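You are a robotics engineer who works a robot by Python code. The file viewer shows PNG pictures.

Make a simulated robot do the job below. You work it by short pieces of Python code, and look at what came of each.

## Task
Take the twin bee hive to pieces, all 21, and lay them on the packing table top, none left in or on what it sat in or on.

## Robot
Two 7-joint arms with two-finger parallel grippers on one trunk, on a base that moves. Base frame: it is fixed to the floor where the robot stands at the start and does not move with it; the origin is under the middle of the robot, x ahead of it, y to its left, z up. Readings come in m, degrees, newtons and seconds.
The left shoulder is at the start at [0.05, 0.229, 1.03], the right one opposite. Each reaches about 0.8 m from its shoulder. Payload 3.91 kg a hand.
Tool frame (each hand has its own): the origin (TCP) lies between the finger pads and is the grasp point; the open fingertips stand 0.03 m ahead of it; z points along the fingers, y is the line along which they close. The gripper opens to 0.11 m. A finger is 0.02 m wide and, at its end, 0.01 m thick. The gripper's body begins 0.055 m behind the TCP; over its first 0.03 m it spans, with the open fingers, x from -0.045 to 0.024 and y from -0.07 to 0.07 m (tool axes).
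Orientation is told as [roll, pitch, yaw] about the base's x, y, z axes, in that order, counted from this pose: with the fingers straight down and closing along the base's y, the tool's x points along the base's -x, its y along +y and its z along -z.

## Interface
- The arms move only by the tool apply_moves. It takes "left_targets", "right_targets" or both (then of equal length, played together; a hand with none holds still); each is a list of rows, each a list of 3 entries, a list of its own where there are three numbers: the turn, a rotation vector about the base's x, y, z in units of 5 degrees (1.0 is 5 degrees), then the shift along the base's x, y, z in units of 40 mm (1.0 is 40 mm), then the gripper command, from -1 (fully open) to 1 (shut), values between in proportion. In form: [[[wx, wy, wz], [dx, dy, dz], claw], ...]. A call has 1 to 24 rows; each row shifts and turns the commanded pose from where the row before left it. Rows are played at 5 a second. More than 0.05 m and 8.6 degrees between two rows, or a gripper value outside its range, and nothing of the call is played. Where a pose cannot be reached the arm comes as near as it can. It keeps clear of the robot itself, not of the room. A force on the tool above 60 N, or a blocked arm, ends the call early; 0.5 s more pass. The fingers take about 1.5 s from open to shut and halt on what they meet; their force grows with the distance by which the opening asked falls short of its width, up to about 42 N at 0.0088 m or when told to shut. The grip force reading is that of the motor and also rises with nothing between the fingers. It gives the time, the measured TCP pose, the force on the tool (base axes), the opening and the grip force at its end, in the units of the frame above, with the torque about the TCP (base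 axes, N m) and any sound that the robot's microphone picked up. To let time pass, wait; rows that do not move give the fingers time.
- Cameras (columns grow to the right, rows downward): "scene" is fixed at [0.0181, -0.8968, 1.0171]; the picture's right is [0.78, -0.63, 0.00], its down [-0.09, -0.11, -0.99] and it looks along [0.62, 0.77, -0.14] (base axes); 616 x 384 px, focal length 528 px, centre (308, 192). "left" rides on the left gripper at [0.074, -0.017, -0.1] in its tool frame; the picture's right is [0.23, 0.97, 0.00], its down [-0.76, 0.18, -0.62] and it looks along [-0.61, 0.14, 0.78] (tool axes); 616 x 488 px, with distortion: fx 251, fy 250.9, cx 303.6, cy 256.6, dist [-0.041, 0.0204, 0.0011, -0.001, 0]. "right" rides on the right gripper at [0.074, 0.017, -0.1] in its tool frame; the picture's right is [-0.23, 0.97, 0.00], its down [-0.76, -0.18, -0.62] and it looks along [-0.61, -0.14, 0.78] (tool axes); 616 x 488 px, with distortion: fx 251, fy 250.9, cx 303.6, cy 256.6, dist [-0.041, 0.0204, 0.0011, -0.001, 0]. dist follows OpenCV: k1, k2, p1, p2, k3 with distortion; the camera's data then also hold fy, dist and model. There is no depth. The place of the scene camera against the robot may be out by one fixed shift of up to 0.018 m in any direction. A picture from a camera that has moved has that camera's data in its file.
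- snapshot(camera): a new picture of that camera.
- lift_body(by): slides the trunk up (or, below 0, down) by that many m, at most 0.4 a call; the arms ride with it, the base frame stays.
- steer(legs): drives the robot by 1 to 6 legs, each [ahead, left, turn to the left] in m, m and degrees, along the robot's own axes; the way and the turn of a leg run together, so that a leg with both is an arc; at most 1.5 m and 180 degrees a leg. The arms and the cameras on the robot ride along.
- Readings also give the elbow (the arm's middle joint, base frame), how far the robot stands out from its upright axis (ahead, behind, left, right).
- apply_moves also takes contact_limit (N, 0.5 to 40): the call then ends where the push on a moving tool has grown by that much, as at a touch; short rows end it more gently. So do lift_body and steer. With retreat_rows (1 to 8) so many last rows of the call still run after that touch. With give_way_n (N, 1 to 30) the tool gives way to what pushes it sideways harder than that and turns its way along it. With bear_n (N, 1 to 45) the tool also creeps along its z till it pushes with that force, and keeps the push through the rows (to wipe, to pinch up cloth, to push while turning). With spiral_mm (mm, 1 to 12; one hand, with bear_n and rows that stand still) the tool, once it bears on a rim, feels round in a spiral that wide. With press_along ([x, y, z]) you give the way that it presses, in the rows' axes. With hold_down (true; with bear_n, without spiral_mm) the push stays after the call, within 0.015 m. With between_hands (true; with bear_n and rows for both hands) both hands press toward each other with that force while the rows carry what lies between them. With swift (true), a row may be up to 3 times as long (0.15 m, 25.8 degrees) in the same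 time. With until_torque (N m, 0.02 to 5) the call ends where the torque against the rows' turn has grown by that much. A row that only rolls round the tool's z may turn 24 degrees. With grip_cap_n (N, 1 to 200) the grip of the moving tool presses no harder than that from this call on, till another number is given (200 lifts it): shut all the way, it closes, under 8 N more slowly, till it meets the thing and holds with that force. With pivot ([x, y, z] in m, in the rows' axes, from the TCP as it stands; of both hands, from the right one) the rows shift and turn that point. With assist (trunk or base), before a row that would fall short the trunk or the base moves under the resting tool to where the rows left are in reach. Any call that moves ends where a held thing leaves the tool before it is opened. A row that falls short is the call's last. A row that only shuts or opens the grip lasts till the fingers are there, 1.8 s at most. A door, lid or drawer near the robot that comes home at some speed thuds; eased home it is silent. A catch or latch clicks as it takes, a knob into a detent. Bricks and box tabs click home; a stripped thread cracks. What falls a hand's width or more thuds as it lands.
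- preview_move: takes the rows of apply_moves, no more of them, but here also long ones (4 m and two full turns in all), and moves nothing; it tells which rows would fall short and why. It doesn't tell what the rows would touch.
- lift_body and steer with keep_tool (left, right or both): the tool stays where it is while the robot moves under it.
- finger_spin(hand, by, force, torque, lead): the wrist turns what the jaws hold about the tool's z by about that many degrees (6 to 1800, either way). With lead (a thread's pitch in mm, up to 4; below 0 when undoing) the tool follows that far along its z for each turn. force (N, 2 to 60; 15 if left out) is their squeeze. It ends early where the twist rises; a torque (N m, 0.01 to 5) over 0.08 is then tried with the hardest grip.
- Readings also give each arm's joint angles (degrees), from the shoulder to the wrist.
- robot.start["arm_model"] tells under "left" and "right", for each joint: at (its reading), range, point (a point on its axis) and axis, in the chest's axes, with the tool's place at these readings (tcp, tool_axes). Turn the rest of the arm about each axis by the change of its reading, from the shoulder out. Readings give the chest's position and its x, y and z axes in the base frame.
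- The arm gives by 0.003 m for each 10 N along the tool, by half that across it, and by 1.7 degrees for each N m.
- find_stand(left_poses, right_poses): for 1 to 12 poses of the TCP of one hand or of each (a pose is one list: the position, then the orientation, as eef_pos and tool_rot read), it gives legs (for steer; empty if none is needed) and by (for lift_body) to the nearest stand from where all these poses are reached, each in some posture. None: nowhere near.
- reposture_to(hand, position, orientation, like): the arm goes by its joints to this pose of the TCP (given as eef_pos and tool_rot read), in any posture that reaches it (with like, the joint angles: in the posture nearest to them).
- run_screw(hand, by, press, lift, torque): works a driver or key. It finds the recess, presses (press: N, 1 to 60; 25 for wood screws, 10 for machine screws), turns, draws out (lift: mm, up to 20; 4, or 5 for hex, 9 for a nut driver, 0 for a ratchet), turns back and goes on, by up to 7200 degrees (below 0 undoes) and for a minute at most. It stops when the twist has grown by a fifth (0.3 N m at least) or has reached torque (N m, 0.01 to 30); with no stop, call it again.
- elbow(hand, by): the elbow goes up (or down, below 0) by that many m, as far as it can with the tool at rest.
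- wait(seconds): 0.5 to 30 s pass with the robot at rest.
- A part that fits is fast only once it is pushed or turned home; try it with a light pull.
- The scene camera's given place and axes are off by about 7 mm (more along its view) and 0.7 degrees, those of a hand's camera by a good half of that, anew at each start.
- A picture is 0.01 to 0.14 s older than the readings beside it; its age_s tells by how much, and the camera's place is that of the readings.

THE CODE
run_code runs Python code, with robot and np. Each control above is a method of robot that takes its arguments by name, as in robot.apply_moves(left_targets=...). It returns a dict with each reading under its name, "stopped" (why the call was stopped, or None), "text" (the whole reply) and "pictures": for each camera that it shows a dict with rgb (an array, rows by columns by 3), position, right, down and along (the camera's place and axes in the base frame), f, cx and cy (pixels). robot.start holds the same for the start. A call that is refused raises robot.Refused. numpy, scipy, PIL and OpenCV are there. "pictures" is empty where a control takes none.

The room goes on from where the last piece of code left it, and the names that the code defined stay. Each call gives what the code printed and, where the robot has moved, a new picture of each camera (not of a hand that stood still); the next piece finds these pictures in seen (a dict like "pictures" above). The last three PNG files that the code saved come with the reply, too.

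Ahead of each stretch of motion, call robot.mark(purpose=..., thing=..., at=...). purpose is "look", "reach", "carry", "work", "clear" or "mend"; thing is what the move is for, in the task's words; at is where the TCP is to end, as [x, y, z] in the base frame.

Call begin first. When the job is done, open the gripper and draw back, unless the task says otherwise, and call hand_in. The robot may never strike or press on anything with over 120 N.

Request:
begin()

```text
The code runs in /workdir/runs/start0.
time: 0.0
left_eef_pos: [0.4227, 0.1582, 1.0483]
left_tool_rot: [0.0, 0.1, -0.1]
left_wrist_force: [-1.0, 0.6, -0.8]
left_torque: [-0.01, -0.03, 0.01]
left_opening: 0.1098
left_finger_force: 0.2
left_joint angles: [105.4, 36.5, -71.5, 97.3, -72.6, 115.2, -113.2]
left_elbow: [0.3006, 0.4006, 1.1037]
right_eef_pos: [0.5147, -0.1847, 1.0805]
right_tool_rot: [0.0, 0.0, 0.0]
right_wrist_force: [0.3, -0.3, -0.5]
right_torque: [0.0, 0.0, -0.01]
right_opening: 0.1102
right_finger_force: 0.0
right_joint angles: [112.1, 28.9, -80.6, 69.4, -77.7, 115.2, -135.1]
right_elbow: [0.3072, -0.3614, 1.1387]
trunk travel left (down, up): [-0.25, 0.253]
robot x, y, heading: [-0.0032, -0.0018, 0.0]
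stands out: [0.562, 0.295, 0.467, 0.429]
chest position: [0.0008, -0.0004, 1.0298]
chest axes: [[1.0, 0.0, 0.0], [0.0, 1.0, 0.0], [0.0, 0.0, 1.0]]
at 0 s; pictures: scene, right, left
```

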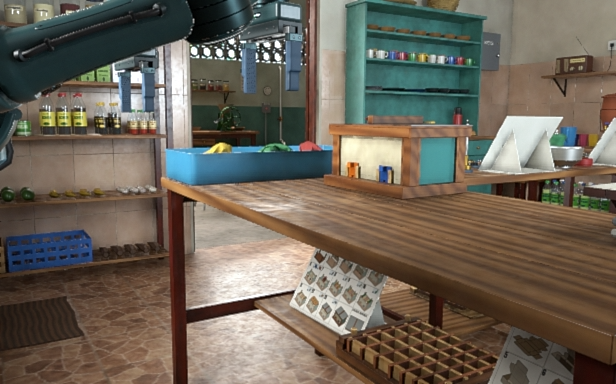

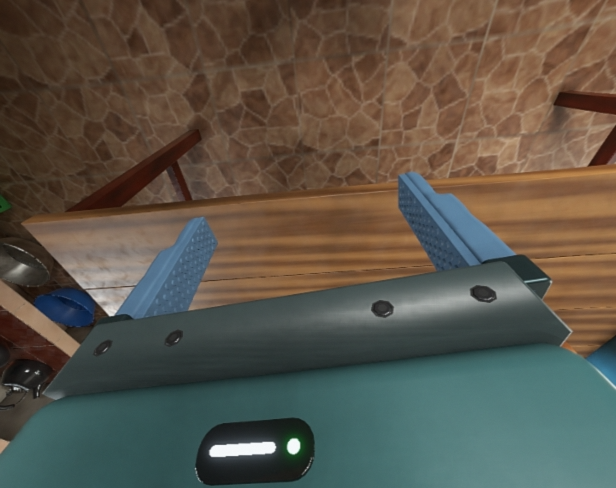

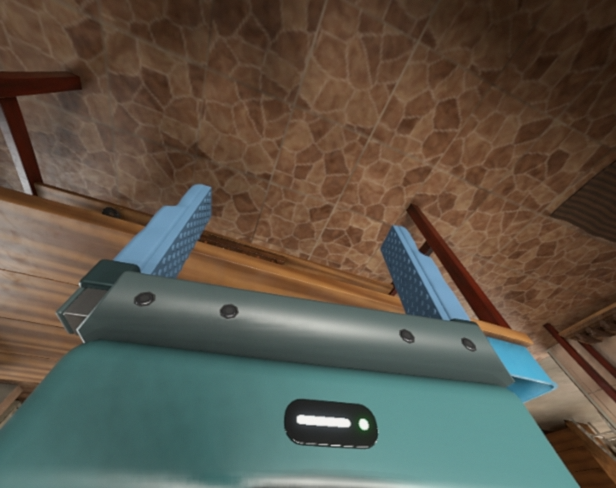

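```python
from PIL import Image
import cv2, os
print(robot.start.keys())
for k,v in robot.start['pictures'].items():
    print(k,{a:(b if a!='rgb' else b.shape) for a,b in v.items()})
print(robot.start['arm_model'])
def save(rgb,name,crop=None,s=2):
    if crop: rgb=rgb[crop[1]:crop[3],crop[0]:crop[2]]
    im=Image.fromarray(rgb); im=im.resize((int(im.width*s),int(im.height*s)),Image.BICUBIC); im.save(name)
sc=robot.start['pictures']['scene']['rgb']
save(sc,'a.png',(300,90,500,220),6)
save(sc,'b.png',(270,230,616,384),4)
save(sc,'c.png',None,2.5)
print(os.listdir('.'))
```

```text
dict_keys(['stopped', 'text', 'time', 'left_eef_pos', 'left_tool_rot', 'left_wrist_force', 'left_torque', 'left_opening', 'left_finger_force', 'left_joint angles', 'left_elbow', 'right_eef_pos', 'right_tool_rot', 'right_wrist_force', 'right_torque', 'right_opening', 'right_finger_force', 'right_joint angles', 'right_elbow', 'trunk travel left (down, up)', 'robot x, y, heading', 'stands out', 'chest position', 'chest axes', 'pictures', 'arm_model'])
scene {'position': array([ 0.0181, -0.8968,  1.0171]), 'right': array([ 0.78  , -0.6257,  0.    ]), 'down': array([-0.0885, -0.1104, -0.9899]), 'along': array([ 0.6194,  0.7722, -0.1415]), 'f': 527.5, 'cx': 308.0, 'cy': 192.0, 'age_s': 0.132, 'rgb': (384, 616, 3)}
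right {'position': array([ 0.4407, -0.1688,  1.1812]), 'right': array([ 0.2273,  0.9739, -0.001 ]), 'down': array([ 0.7616, -0.1771,  0.6233]), 'along': array([ 0.6069, -0.1424, -0.7819]), 'f': 251.0, 'cx': 303.6, 'cy': 256.6, 'fy': 250.9, 'dist': array([-0.041 ,  0.0204,  0.0011, -0.001 ,  0.    ]), 'model': 'radial', 'age_s': 0.1, 'rgb': (488, 616, 3)}
left {'position': array([0.3505, 0.1406, 1.1492]), 'right': array([-0.2272,  0.9739, -0.0013]), 'down': array([0.7609, 0.1782, 0.6239]), 'along': array([ 0.6079,  0.1408, -0.7814]), 'f': 251.0, 'cx': 303.6, 'cy': 256.6, 'fy': 250.9, 'dist': array([-0.041 ,  0.0204,  0.0011, -0.001 ,  0.    ]), 'model': 'radial', 'age_s': 0.129, 'rgb': (488, 616, 3)}
{'left': {'at': [105.4, 36.48, -71.47, 97.31, -72.64, 115.16, -113.18], 'range': [[-66.0, 170.0], [-23.0, 147.0], [-147.0, 147.0], [2.0, 144.0], [-164.0, 164.0], [-115.0, 115.0], [-172.0, 172.0]], 'point': [[0.05, 0.1646, 0.0], [0.05, 0.229, 0.0], [0.1221, 0.2843, 0.0199], [0.2995, 0.398, 0.0753], [0.3503, 0.328, 0.1215], [0.4231, 0.1583, 0.2083], [0.4231, 0.1583, 0.1533]], 'axis': [[0.0, -1.0, 0.0], [-0.2655, 0.0, 0.9641], [-0.7752, -0.5945, -0.2135], [0.4339, -0.2555, -0.864], [-0.3567, 0.8318, -0.4252], [0.9191, 0.394, -0.0002], [0.0002, 0.0001, 1.0]], 'slides': [False, False, False, False, False, False, False], 'tcp': [0.423, 0.1583, 0.0183], 'tool_axes': [[-1.0, -0.0004, 0.0002], [-0.0004, 1.0, -0.0001], [-0.0002, -0.0001, -1.0]]}, 'right': {'at': [112.09, 28.87, -80.59, 69.42, -77.75, 115.16, -135.08], 'range': [[-66.0, 170.0], [-23.0, 147.0], [-147.0, 147.0], [2.0, 144.0], [-164.0, 164.0], [-115.0, 115.0], [-172.0, 172.0]], 'point': [[0.05, -0.1646, 0.0], [0.05, -0.229, 0.0], [0.1255, -0.2739, 0.0306], [0.3091, -0.3614, 0.1087], [0.3832, -0.3152, 0.1534], [0.5139, -0.1848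, 0.2401], [0.5139, -0.1848, 0.1851]], 'axis': [[0.0, -1.0, 0.0], [0.376, 0.0, -0.9266], [0.8114, -0.4828, 0.3293], [-0.4441, -0.1431, 0.8845], [0.6409, 0.6391, 0.4252], [-0.7061, 0.7081, 0.0], [0.0001, 0.0, -1.0]], 'slides': [False, False, False, False, False, False, False], 'tcp': [0.5139, -0.1848, 0.0501], 'tool_axes': [[-1.0, 0.0, -0.0001], [0.0, 1.0, 0.0], [0.0001, 0.0, -1.0]]}}
['now.json', '.link', '.new', 'a.png', '.mark', 'c.png', '.shown', 'printed.txt', 'pics', 'b.png']
at 0 s; pictures: a.png, b.png, c.png
```

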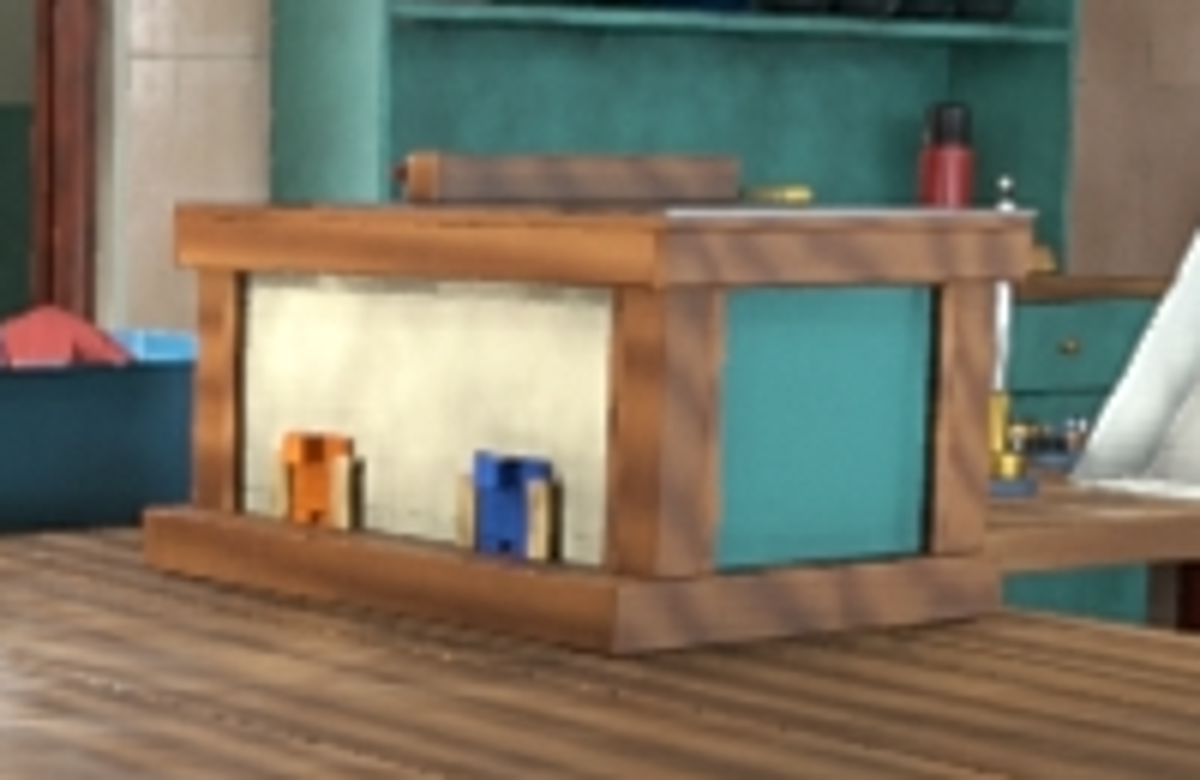

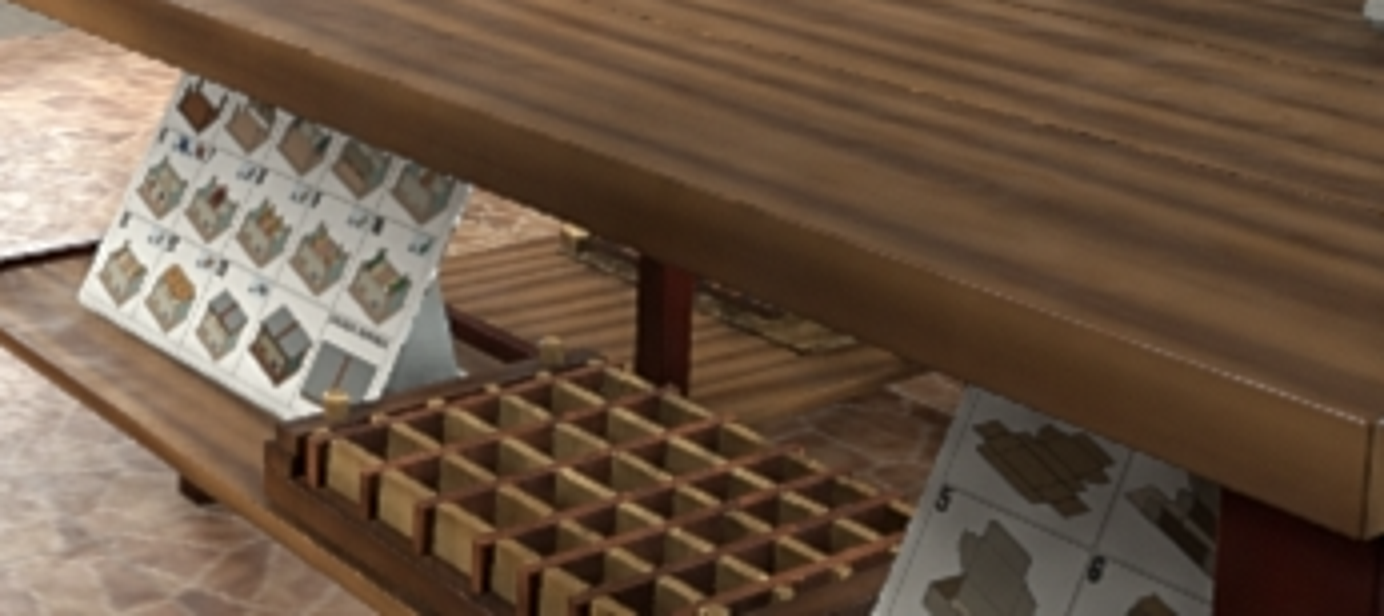

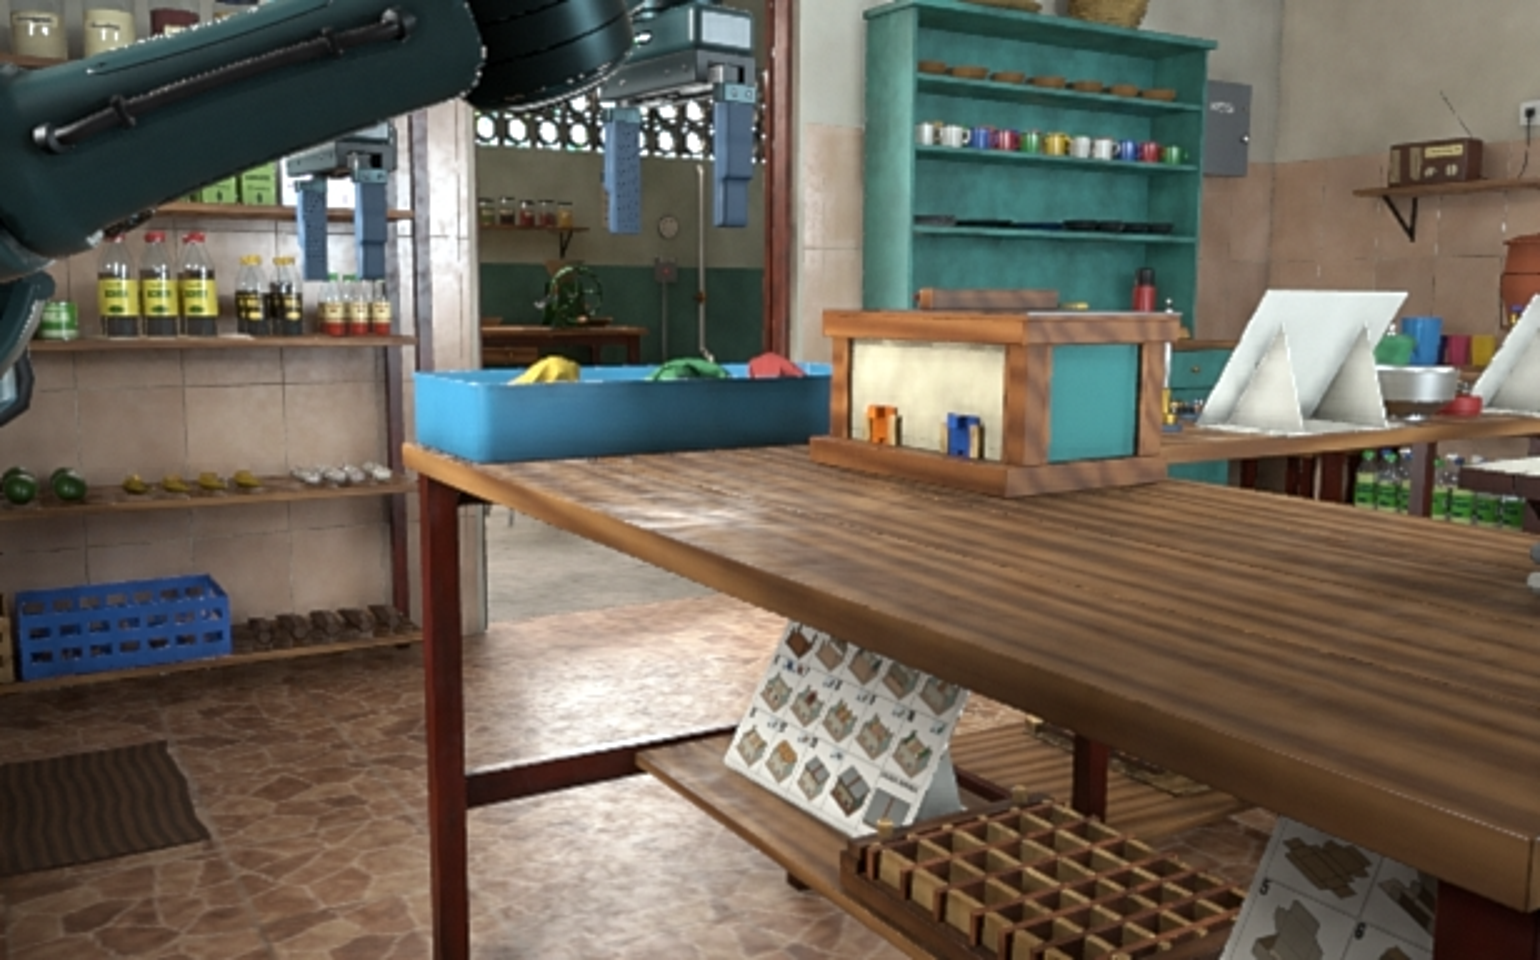

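```python
from scipy.spatial.transform import Rotation as Rot
def ray(c,u,v):
    if 'dist' in c and c.get('dist') is not None:
        K=np.array([[c['f'],0,c['cx']],[0,c.get('fy',c['f']),c['cy']],[0,0,1]])
        p=cv2.undistortPointsIter(np.array([[[u,v]]],float),K,np.array(c['dist'],float),None,None,(3,100,1e-9))[0,0]
        x,y=p
    else: x=(u-c['cx'])/c['f']; y=(v-c['cy'])/c['f']
    d=np.array(c['along'])+x*np.array(c['right'])+y*np.array(c['down'])
    return np.array(c['position'],float),d/np.linalg.norm(d)
def proj(c,P):
    P=np.atleast_2d(np.array(P,float))-c['position']
    X=np.stack([P@c['right'],P@c['down'],P@c['along']],1)
    x=X[:,0]/X[:,2]; y=X[:,1]/X[:,2]
    if 'dist' in c and c.get('dist') is not None:
        k1,k2,p1,p2,k3=c['dist']; r2=x*x+y*y; q=1+k1*r2+k2*r2*r2+k3*r2**3
        x,y=x*q+2*p1*x*y+p2*(r2+2*x*x), y*q+p1*(r2+2*y*y)+2*p2*x*y
    return np.stack([c['f']*x+c['cx'],c.get('fy',c['f'])*y+c['cy']],1)
def hit(c,u,v,val,ax=2):
    o,d=ray(c,u,v); return o+d*(val-o[ax])/d[ax]
def tri(*obs):
    A=np.zeros((3,3));b=np.zeros(3);R=[]
    for c,u,v in obs:
        o,d=ray(c,u,v);M=np.eye(3)-np.outer(d,d);A+=M;b+=M@o;R.append((o,M))
    p=np.linalg.solve(A,b); return p,[round(float(np.linalg.norm(M@(p-o))),4) for o,M in R]
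np.set_printoptions(precision=4,suppress=True)
S0=robot.start['pictures']['scene'];R0=robot.start['pictures']['right'];L0=robot.start['pictures']['left']
print('far left corner',tri((S0,162,178),(L0,530,340)))
print('near right corner',tri((S0,613,334),(R0,22,221)))
for z in (0.8,0.83,0.85,0.87):
    print(z,hit(S0,162,178,z),hit(S0,613,334,z),hit(R0,22,221,z),hit(R0,616,165,z),hit(L0,0,187,z))
    print('  hive',hit(S0,324.5,185,z),hit(S0,402.5,198.7,z),hit(S0,466.7,192.5,z))
save(R0['rgb'][::-1,::-1],'a.png',None,2);save(L0['rgb'][::-1,::-1],'b.png',None,2)
fr=[robot.snapshot(camera='scene')['pictures']['scene']['rgb'].astype(float) for i in range(8)]
av=np.mean(fr,0).astype(np.uint8)
save(av,'c.png',(285,240,395,340),10)
```

```text
far left corner (array([0.7393, 0.7909, 0.8117]), [0.001, 0.001])
near right corner (array([ 0.5454, -0.7021,  0.8072]), [0.0046, 0.0046])
0.8 [0.7828 0.8899 0.8   ] [ 0.575  -0.6942  0.8   ] [ 0.5443 -0.7052  0.8   ] [0.6701 0.2644 0.8   ] [ 0.5955 -0.2613  0.8   ]
  hive [1.1089 0.3786 0.8   ] [1.0862 0.0314 0.8   ] [ 1.3197 -0.0069  0.8   ]
0.83 [0.6771 0.643  0.83  ] [ 0.4981 -0.7222  0.83  ] [ 0.5361 -0.6629  0.83  ] [0.652  0.2303 0.83  ] [ 0.5744 -0.2268  0.83  ]
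  hive [0.9582 0.2023 0.83  ] [ 0.9386 -0.0969  0.83  ] [ 1.1398 -0.1299  0.83  ]
0.85 [0.6067 0.4784 0.85  ] [ 0.4468 -0.7409  0.85  ] [ 0.5307 -0.6348  0.85  ] [0.64   0.2076 0.85  ] [ 0.5604 -0.2038  0.85  ]
  hive [0.8577 0.0849 0.85  ] [ 0.8402 -0.1824  0.85  ] [ 1.0199 -0.2119  0.85  ]
0.87 [0.5362 0.3138 0.87  ] [ 0.3955 -0.7595  0.87  ] [ 0.5253 -0.6067  0.87  ] [0.628  0.1849 0.87  ] [ 0.5464 -0.1808  0.87  ]
  hive [ 0.7572 -0.0326  0.87  ] [ 0.7418 -0.2679  0.87  ] [ 0.9    -0.2938  0.87  ]
at 0 s; pictures: a.png, b.png, c.png
```

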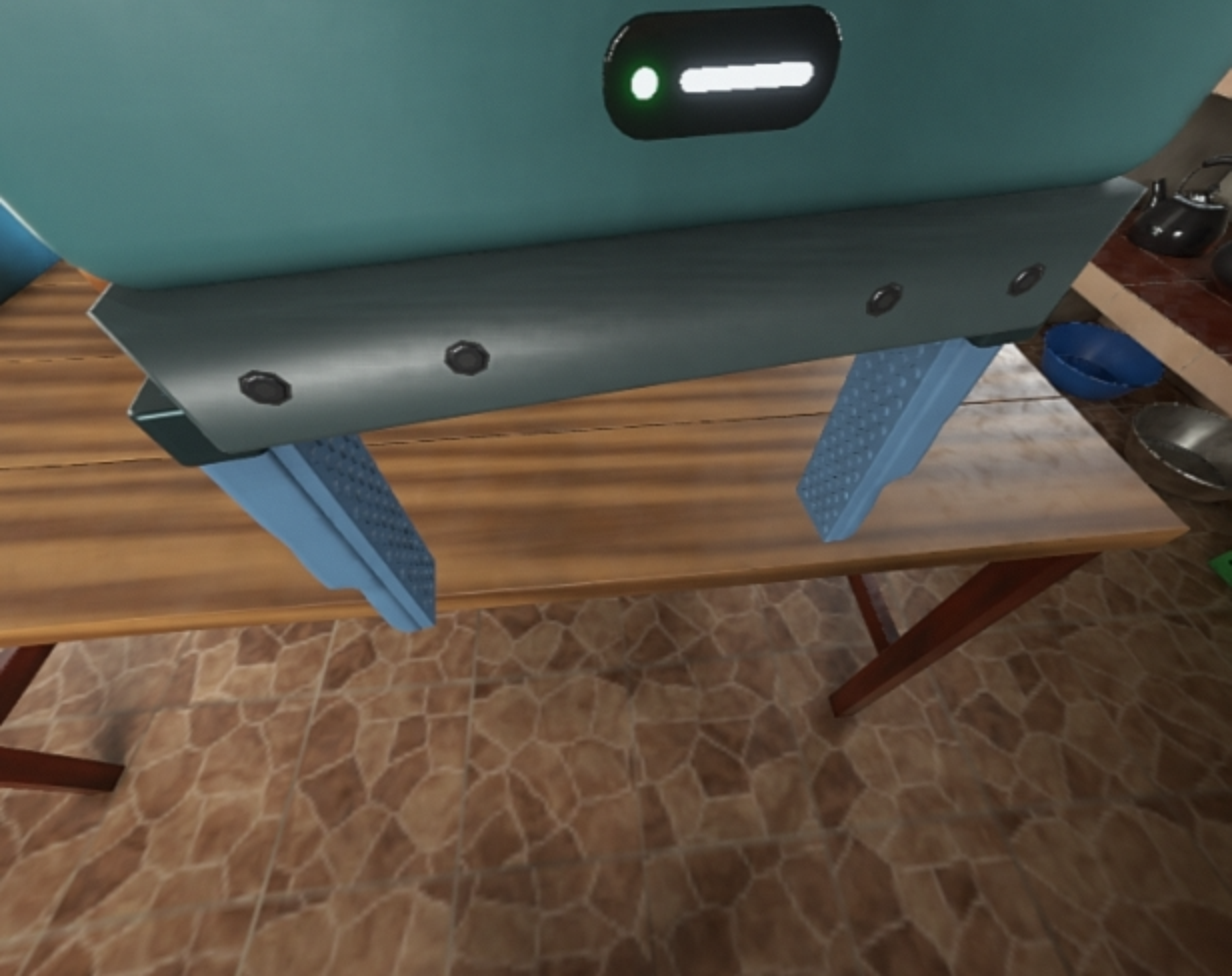

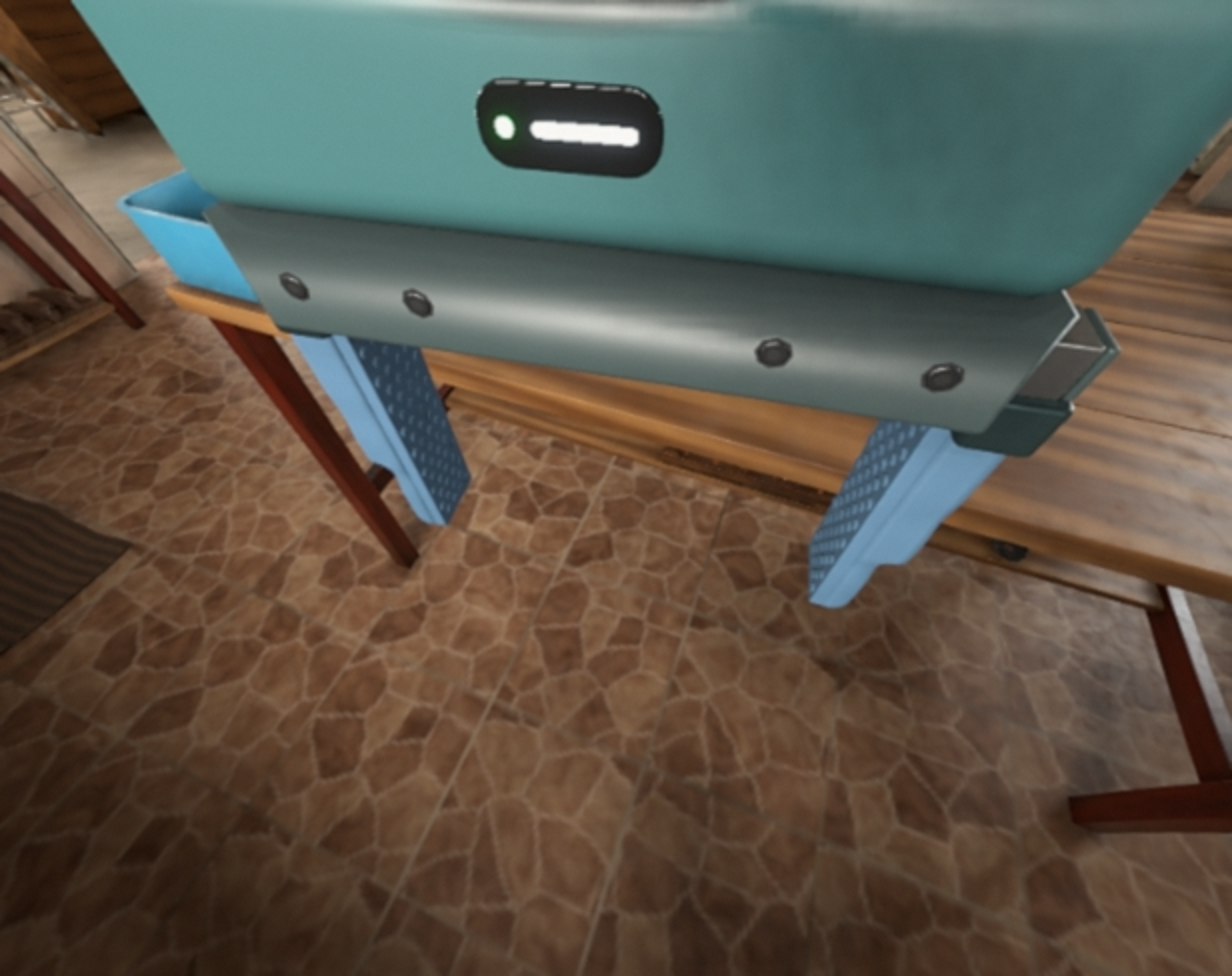

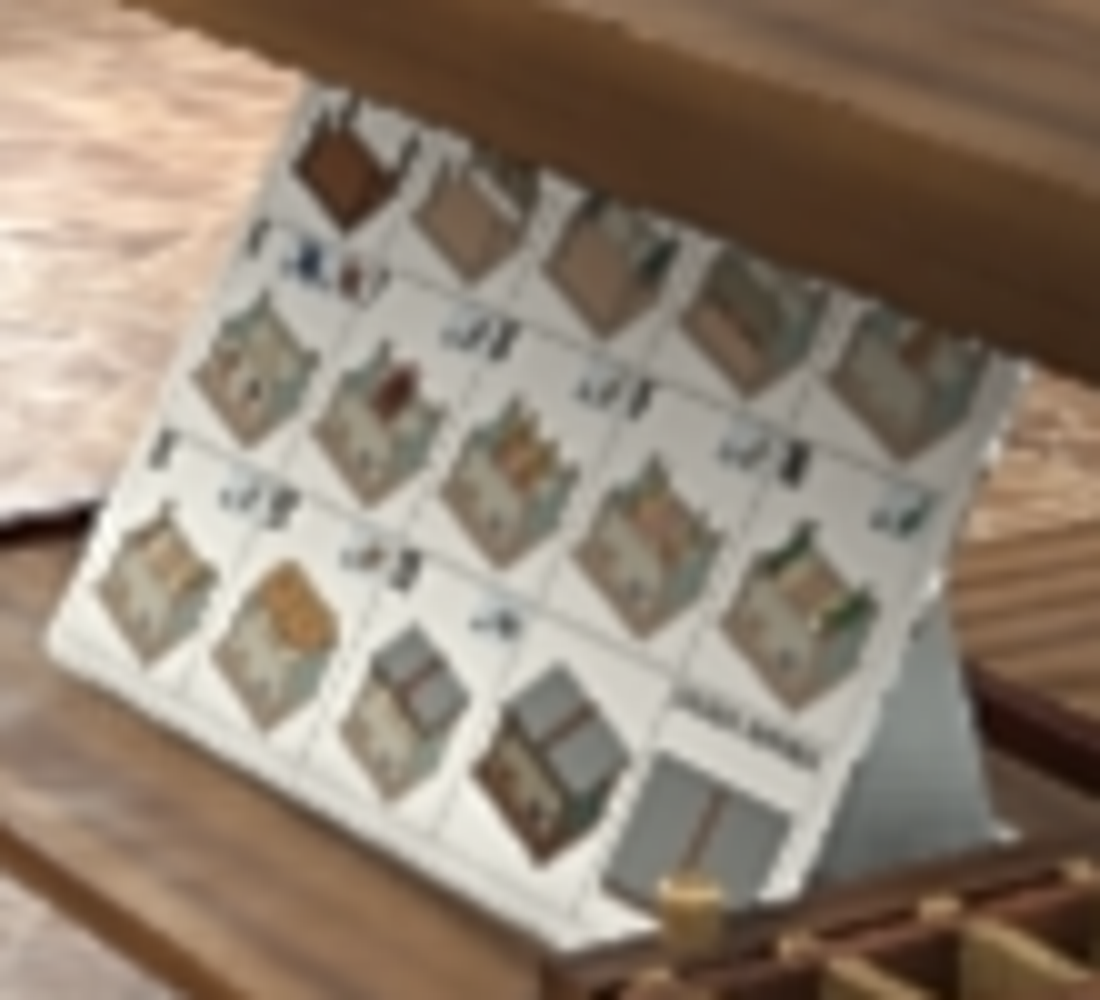

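```python
save(R0['rgb'][::-1,::-1],'a.png',(0,80,110,200),8)
save(L0['rgb'][::-1,::-1],'b.png',(500,50,616,200),6)
for z in (0.81,):
    print('  hive',hit(S0,324.5,185,z),hit(S0,402.5,198.7,z),hit(S0,466.7,192.5,z))
    print('far edge',hit(S0,470,192.5,z),hit(S0,612,213,z))
    print('tub',hit(S0,168,179,z),hit(S0,193,185,z),hit(S0,323,177.5,z))
for P in ([[1.15,0.13,1.0,0,0,-7]],[[1.25,0.13,0.95,0,0,-7]],[[1.05,0.13,0.95,0,0,-7]]):
    try:
        r=robot.find_stand(right_poses=P); print(r['text'] if isinstance(r,dict) else r)
    except Exception as e: print(e)
print([m for m in dir(robot) if not m.startswith('_')])
```

```text
  hive [1.0587 0.3198 0.81  ] [ 1.037  -0.0114  0.81  ] [ 1.2598 -0.0479  0.81  ]
far edge [ 1.2669 -0.0536  0.81  ] [ 1.2377 -0.4306  0.81  ]
tub [0.7513 0.7673 0.81  ] [0.745  0.5715 0.81  ] [1.1851 0.4757 0.81  ]
legs: [[0.45, 0.15, 0.0], [0.0, 0.0, 60.0]]
by: 0.1
legs: [[0.45, 0.15, 0.0], [0.0, 0.0, 60.0]]
by: 0.1
legs: [[0.525, 0.3, 0.0]]
by: 0.0
['Refused', 'start']
at 0 s; pictures: scene, a.png, b.png
```

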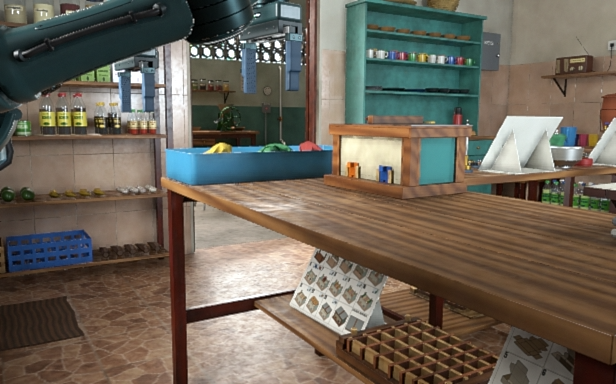

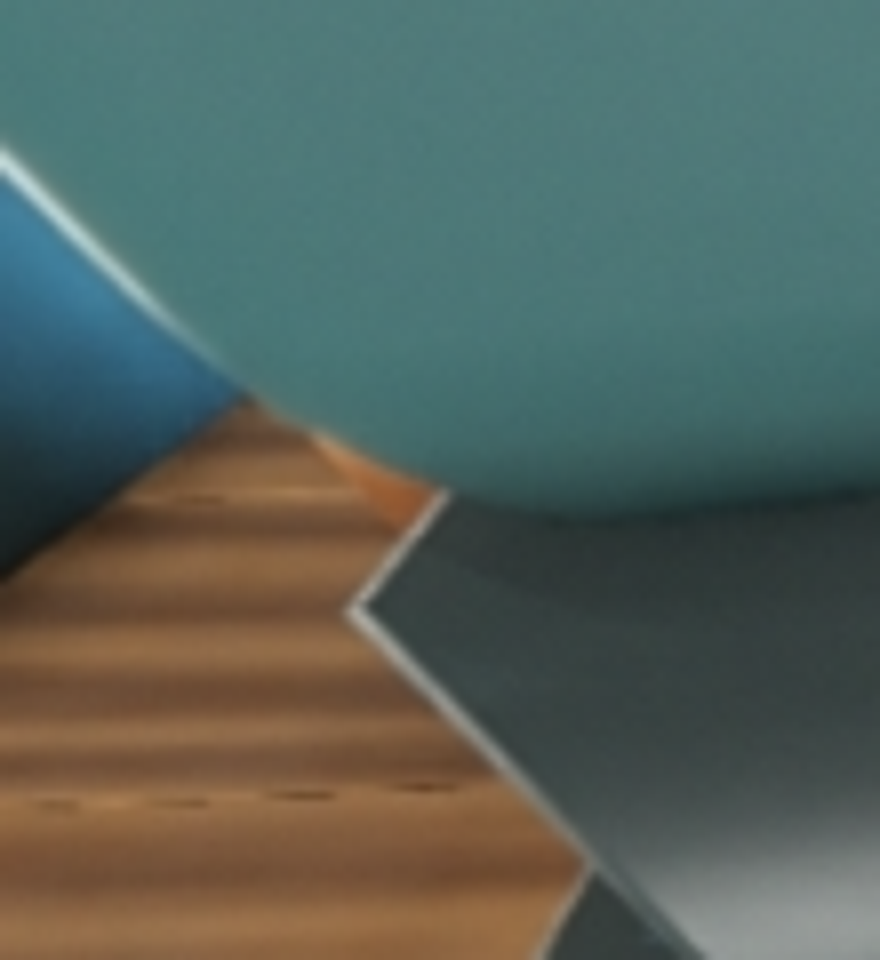

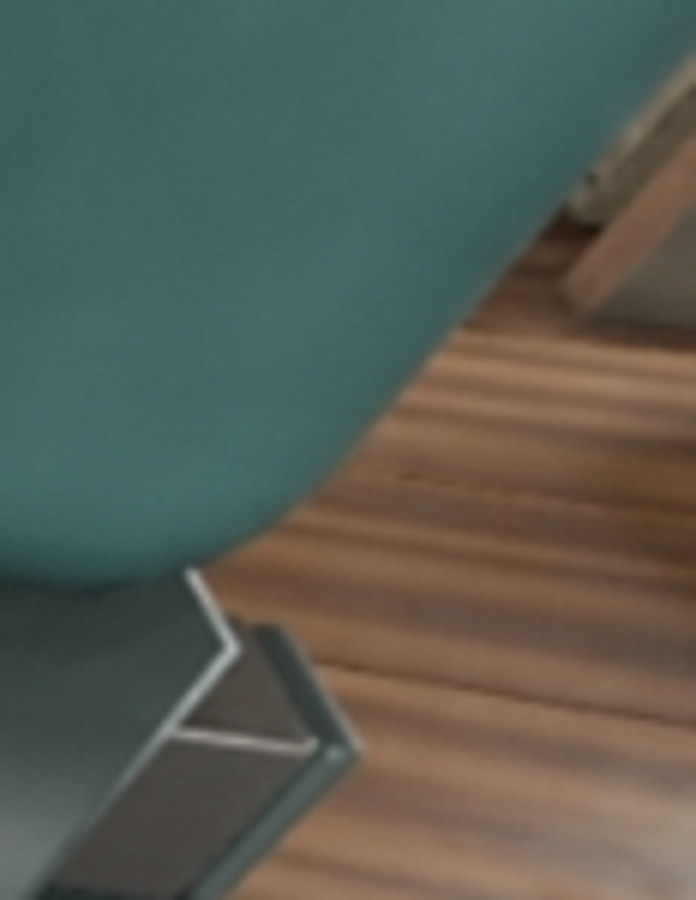

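```python
print(hit(R0,566.1,340.6,0.81),tri((R0,566.1,340.6),(S0,324.5,185)))
print(hit(L0,18.8,380.8,0.81))
print(hit(R0,615.5,335,0.81),hit(R0,585,358,0.81))
AM=robot.start['arm_model']
R_HOME=np.array([[-1,0,0],[0,1,0],[0,0,-1.]])
def rpy2R(rpy): return Rot.from_euler('xyz',rpy,degrees=True).as_matrix()@R_HOME
def R2rpy(R): return Rot.from_matrix(R@R_HOME.T).as_euler('xyz',degrees=True)
def fk(hand,q,full=False):
    m=AM[hand];R=np.eye(3);t=np.zeros(3);pts=[];axs=[]
    for i in range(7):
        p=np.array(m['point'][i]);a=np.array(m['axis'][i]);a=a/np.linalg.norm(a)
        pts.append(R@p+t);axs.append(R@a)
        Ri=Rot.from_rotvec(a*np.radians(q[i]-m['at'][i])).as_matrix()
        t=t+R@(p-Ri@p);R=R@Ri
    P=R@np.array(m['tcp'])+t;RR=R@np.array(m['tool_axes']).T
    return (P,RR,np.array(pts),np.array(axs)) if full else (P,RR)
for h in ('left','right'):
    print(h,fk(h,[0,0,0,0,0,0,0],True))
```

```text
[1.1621 0.3766 0.81  ] (array([1.1169, 0.3623, 0.8137]), [0.0209, 0.0209])
[ 1.2533 -0.5005  0.81  ]
[1.1572 0.4822 0.81  ] [1.2698 0.4628 0.81  ]
left (array([ 0.0499,  0.2289, -0.8   ]), array([[-1.    ,  0.0001,  0.    ],
       [ 0.0001,  1.    ,  0.0001],
       [-0.    ,  0.0001, -1.    ]]), array([[ 0.05  ,  0.1646,  0.    ],
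       [ 0.05  ,  0.229 ,  0.    ],
       [ 0.05  ,  0.229 , -0.093 ],
       [ 0.0701,  0.2289, -0.31  ],
       [ 0.05  ,  0.2289, -0.406 ],
       [ 0.05  ,  0.2289, -0.61  ],
       [ 0.05  ,  0.2289, -0.665 ]]), array([[ 0.    , -1.    ,  0.    ],
       [ 1.    ,  0.    , -0.0001],
       [ 0.    ,  0.    ,  1.    ],
       [-0.    , -1.    ,  0.    ],
       [ 0.0001, -0.    ,  1.    ],
       [-0.0001, -1.    , -0.0001],
       [-0.    , -0.0001,  1.    ]]))
right (array([ 0.0499, -0.2291, -0.8   ]), array([[-1.    , -0.    , -0.    ],
       [-0.    ,  1.    ,  0.0001],
       [ 0.    ,  0.0001, -1.    ]]), array([[ 0.05  , -0.1646,  0.    ],
       [ 0.05  , -0.229 ,  0.    ],
       [ 0.05  , -0.229 , -0.093 ],
       [ 0.0699, -0.229 , -0.31  ],
       [ 0.0499, -0.2291, -0.406 ],
       [ 0.0499, -0.2291, -0.61  ],
       [ 0.0499, -0.2291, -0.665 ]]), array([[ 0.    , -1.    ,  0.    ],
       [-1.    ,  0.    ,  0.0001],
       [-0.    ,  0.    , -1.    ],
       [ 0.0001, -1.    , -0.    ],
       [-0.    ,  0.    , -1.    ],
       [ 0.    , -1.    , -0.    ],
       [-0.    ,  0.0001, -1.    ]]))
at 0 s; pictures: none, as the robot has not moved
```

```python
from scipy.spatial.transform import Slerp
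ST=dict(robot.start); GR={'left':-1.,'right':-1.}; PICS={}; LOG=[]
def upd(r):
    for k,v in r.items():
        if k not in('pictures','text'): ST[k]=v
    ST['text']=r.get('text'); LOG.append(r.get('text')); return r
def pose(h): return np.array(ST[h+'_eef_pos'],float),rpy2R(ST[h+'_tool_rot'])
def claw(w): return float(np.clip(1-2*w/0.11,-1,1))
def dense(p0,R0_,wps,rad=0.04):
    # wps: list of (p,R,g); returns fine samples with rounded corners
    P=[np.array(p0,float)];Q=[R0_];G=[None]
    for w in wps:
        P.append(P[-1] if w[0] is None else np.array(w[0],float));Q.append(Q[-1] if w[1] is None else w[1]);G.append(w[2] if len(w)>2 else None)
    return P,Q,G
def path(h,wps,v=0.04,w=7.0,rad=0.03,start=None,g0=None,ease=True):
    p0,R0_=pose(h) if start is None else start
    P,Q,G=dense(p0,R0_,wps);G[0]=GR[h] if g0 is None else g0
    for i in range(1,len(G)):
        if G[i] is None:G[i]=G[i-1]
    T=[0]
    for i in range(1,len(P)):
        vi=wps[i-1][3] if len(wps[i-1])>3 and wps[i-1][3] else v
        ang=np.degrees(Rot.from_matrix(Q[i]@Q[i-1].T).magnitude())
        T.append(T[-1]+max(np.linalg.norm(P[i]-P[i-1])/vi,ang/w,1e-3))
    T=np.array(T);P=np.array(P);sl=Slerp(T,Rot.from_matrix(Q))
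    def at(t):
        t=np.clip(t,0,T[-1]);p=np.array([np.interp(t,T,P[:,k]) for k in range(3)])
        for i in range(1,len(P)-1):
            l0=np.linalg.norm(P[i]-P[i-1]);l1=np.linalg.norm(P[i+1]-P[i])
            if l0<1e-5 or l1<1e-5 or rad<=0: continue
            r=min(rad,l0*.45,l1*.45);ta=T[i]-(T[i]-T[i-1])*r/l0;tb=T[i]+(T[i+1]-T[i])*r/l1
            if ta<t<tb:
                s=0.5*(t-ta)/(T[i]-ta) if t<T[i] else 0.5+0.5*(t-T[i])/(tb-T[i])
                a=P[i]+(P[i-1]-P[i])*r/l0;b=P[i]+(P[i+1]-P[i])*r/l1
                p=(1-s)**2*a+2*s*(1-s)*P[i]+s*s*b
        return p,sl(t).as_matrix(),float(np.interp(t,T,G))
    return at,T[-1]
def rows_of(at,T,n,ease=True):
    wts=np.ones(n)
    if ease and n>=3: wts[0]=wts[-1]=0.5
    ts=np.concatenate([[0],np.cumsum(wts)])/wts.sum()*T
    S=[at(t) for t in ts];rows=[]
    for a,b in zip(S[:-1],S[1:]):
        rv=Rot.from_matrix(b[1]@a[1].T).as_rotvec(degrees=True)/5
        rows.append([[float(x) for x in rv],[float(x) for x in (b[0]-a[0])/0.04],float(np.clip(b[2],-1,1))])
    return rows
def mkrows(left=None,right=None,**kw):
    pl={h:path(h,wp,**kw) for h,wp in(('left',left),('right',right)) if wp}
    T=max(t for a,t in pl.values());n=max(1,int(np.ceil(T-1e-6)))
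    if n>=2:n+=1
    return {h+'_targets':rows_of(a,t,n) for h,(a,t) in pl.items()}
def status(hs=('left','right')):
    for h in hs:
        print(h,'p',np.array(ST[h+'_eef_pos']),'rot',ST[h+'_tool_rot'],'F',ST[h+'_wrist_force'],'T',ST[h+'_torque'],'open',ST[h+'_opening'],'gf',ST[h+'_finger_force'],'q',ST[h+'_joint angles'])
    print('t',ST['time'],'stopped',ST.get('stopped'),'base',ST['robot x, y, heading'],'chest z',ST['chest position'][2])
def play(rows,**kw):
    n=len(next(iter(rows.values())));k=int(np.ceil(n/24));sz=int(np.ceil(n/k))
    for i in range(0,n,sz):
        part={a:b[i:i+sz] for a,b in rows.items()}
        r=upd(robot.apply_moves(**part,**kw))
        for a,b in part.items(): GR[a.split('_')[0]]=b[-1][2]
        if r['stopped']: print('STOPPED:',r['stopped']);break
    return r
def go(left=None,right=None,v=0.04,w=7.0,rad=0.03,**kw):
    return play(mkrows(left,right,v=v,w=w,rad=rad),**kw)
def pv(left=None,right=None,**kw):
    rows=mkrows(left,right,**kw);n=len(next(iter(rows.values())))
    if n>24:
        k=int(np.ceil(n/24));o={}
        for a,b in rows.items():
            o[a]=[]
            for i in range(0,n,k):
                R=Rot.identity();d=np.zeros(3)
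                for x in b[i:i+k]: R=Rot.from_rotvec(np.array(x[0])*5,degrees=True)*R;d+=x[1]
                o[a].append([list(R.as_rotvec(degrees=True)/5),list(d),x[2]])
        rows=o
    return robot.preview_move(**rows)['text']
def snap(c,name=None,n=1):
    ps=[robot.snapshot(camera=c)['pictures'][c] for i in range(n)]
    p=dict(ps[-1]);p['rgb']=np.mean([x['rgb'] for x in ps],0).round().astype(np.uint8)
    if name:PICS[name]=p
    return p
robot.mark(purpose='look',thing='twin bee hive and the way round the packing table',at=[0.47,0.2,1.3])
upd(robot.lift_body(by=0.17));status()
Lw=[([0.47,0.22,1.27],rpy2R([0,-48,0]))];Rw=[([0.47,-0.22,1.27],rpy2R([0,-48,0]))]
print(pv(Lw,Rw))
r=go(Lw,Rw);print(r['text'])
l=snap('left','L1',4);rr=snap('right','R1',4)
save(l['rgb'][::-1,::-1],'a.png',(0,130,616,488),2.5);save(rr['rgb'][::-1,::-1],'b.png',(0,130,616,488),2.5)
```

```text
left p [0.4233 0.1579 1.2177] rot [0.0, 0.1, -0.1] F [-0.1, 0.3, 0.8] T [0.02, 0.0, -0.02] open 0.1098 gf 0.0 q [105.5, 36.5, -71.6, 97.2, -72.5, 115.2, -113.2]
right p [ 0.5137 -0.1849  1.2501] rot [0.0, 0.0, 0.0] F [0.1, -0.6, 0.6] T [0.01, -0.02, 0.0] open 0.1102 gf 0.0 q [112.2, 28.9, -80.7, 69.4, -77.6, 115.1, -135.1]
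t 2.8 stopped None base [-0.0032, -0.0018, 0.0] chest z 1.1985
every row is in reach
time: 4.8
left_eef_pos: [0.4694, 0.2198, 1.2715]
left_tool_rot: [-0.3, -48.0, 0.1]
left_wrist_force: [0.7, 0.5, 0.8]
left_torque: [-0.01, -0.05, 0.01]
left_opening: 0.1098
left_finger_force: 0.0
left_joint angles: [116.5, 56.6, -79.4, 119.7, -103.8, 89.1, -117.9]
left_elbow: [0.2172, 0.4763, 1.2834]
right_eef_pos: [0.4698, -0.2188, 1.27]
right_tool_rot: [-0.2, -48.0, 0.1]
right_wrist_force: [0.8, -0.4, 0.3]
right_torque: [0.0, -0.01, 0.02]
right_opening: 0.1102
right_finger_force: 0.0
right_joint angles: [120.5, 56.5, -84.4, 119.5, -102.9, 86.9, -117.1]
right_elbow: [0.2103, -0.4763, 1.298]
left joints allow a turn about the tool's z of: [50.0, -300.0]
right joints allow a turn about the tool's z of: [290.0, -50.0]
trunk travel left (down, up): [-0.42, 0.083]
robot x, y, heading: [-0.0032, -0.0018, 0.0]
stands out: [0.499, 0.295, 0.54, 0.538]
chest position: [0.0009, 0.0007, 1.2004]
chest axes: [[1.0, 0.0, 0.0], [0.0, 1.0, 0.0001], [0.0, -0.0001, 1.0]]
at 5 s; pictures: scene, right, left, a.png, b.png
```

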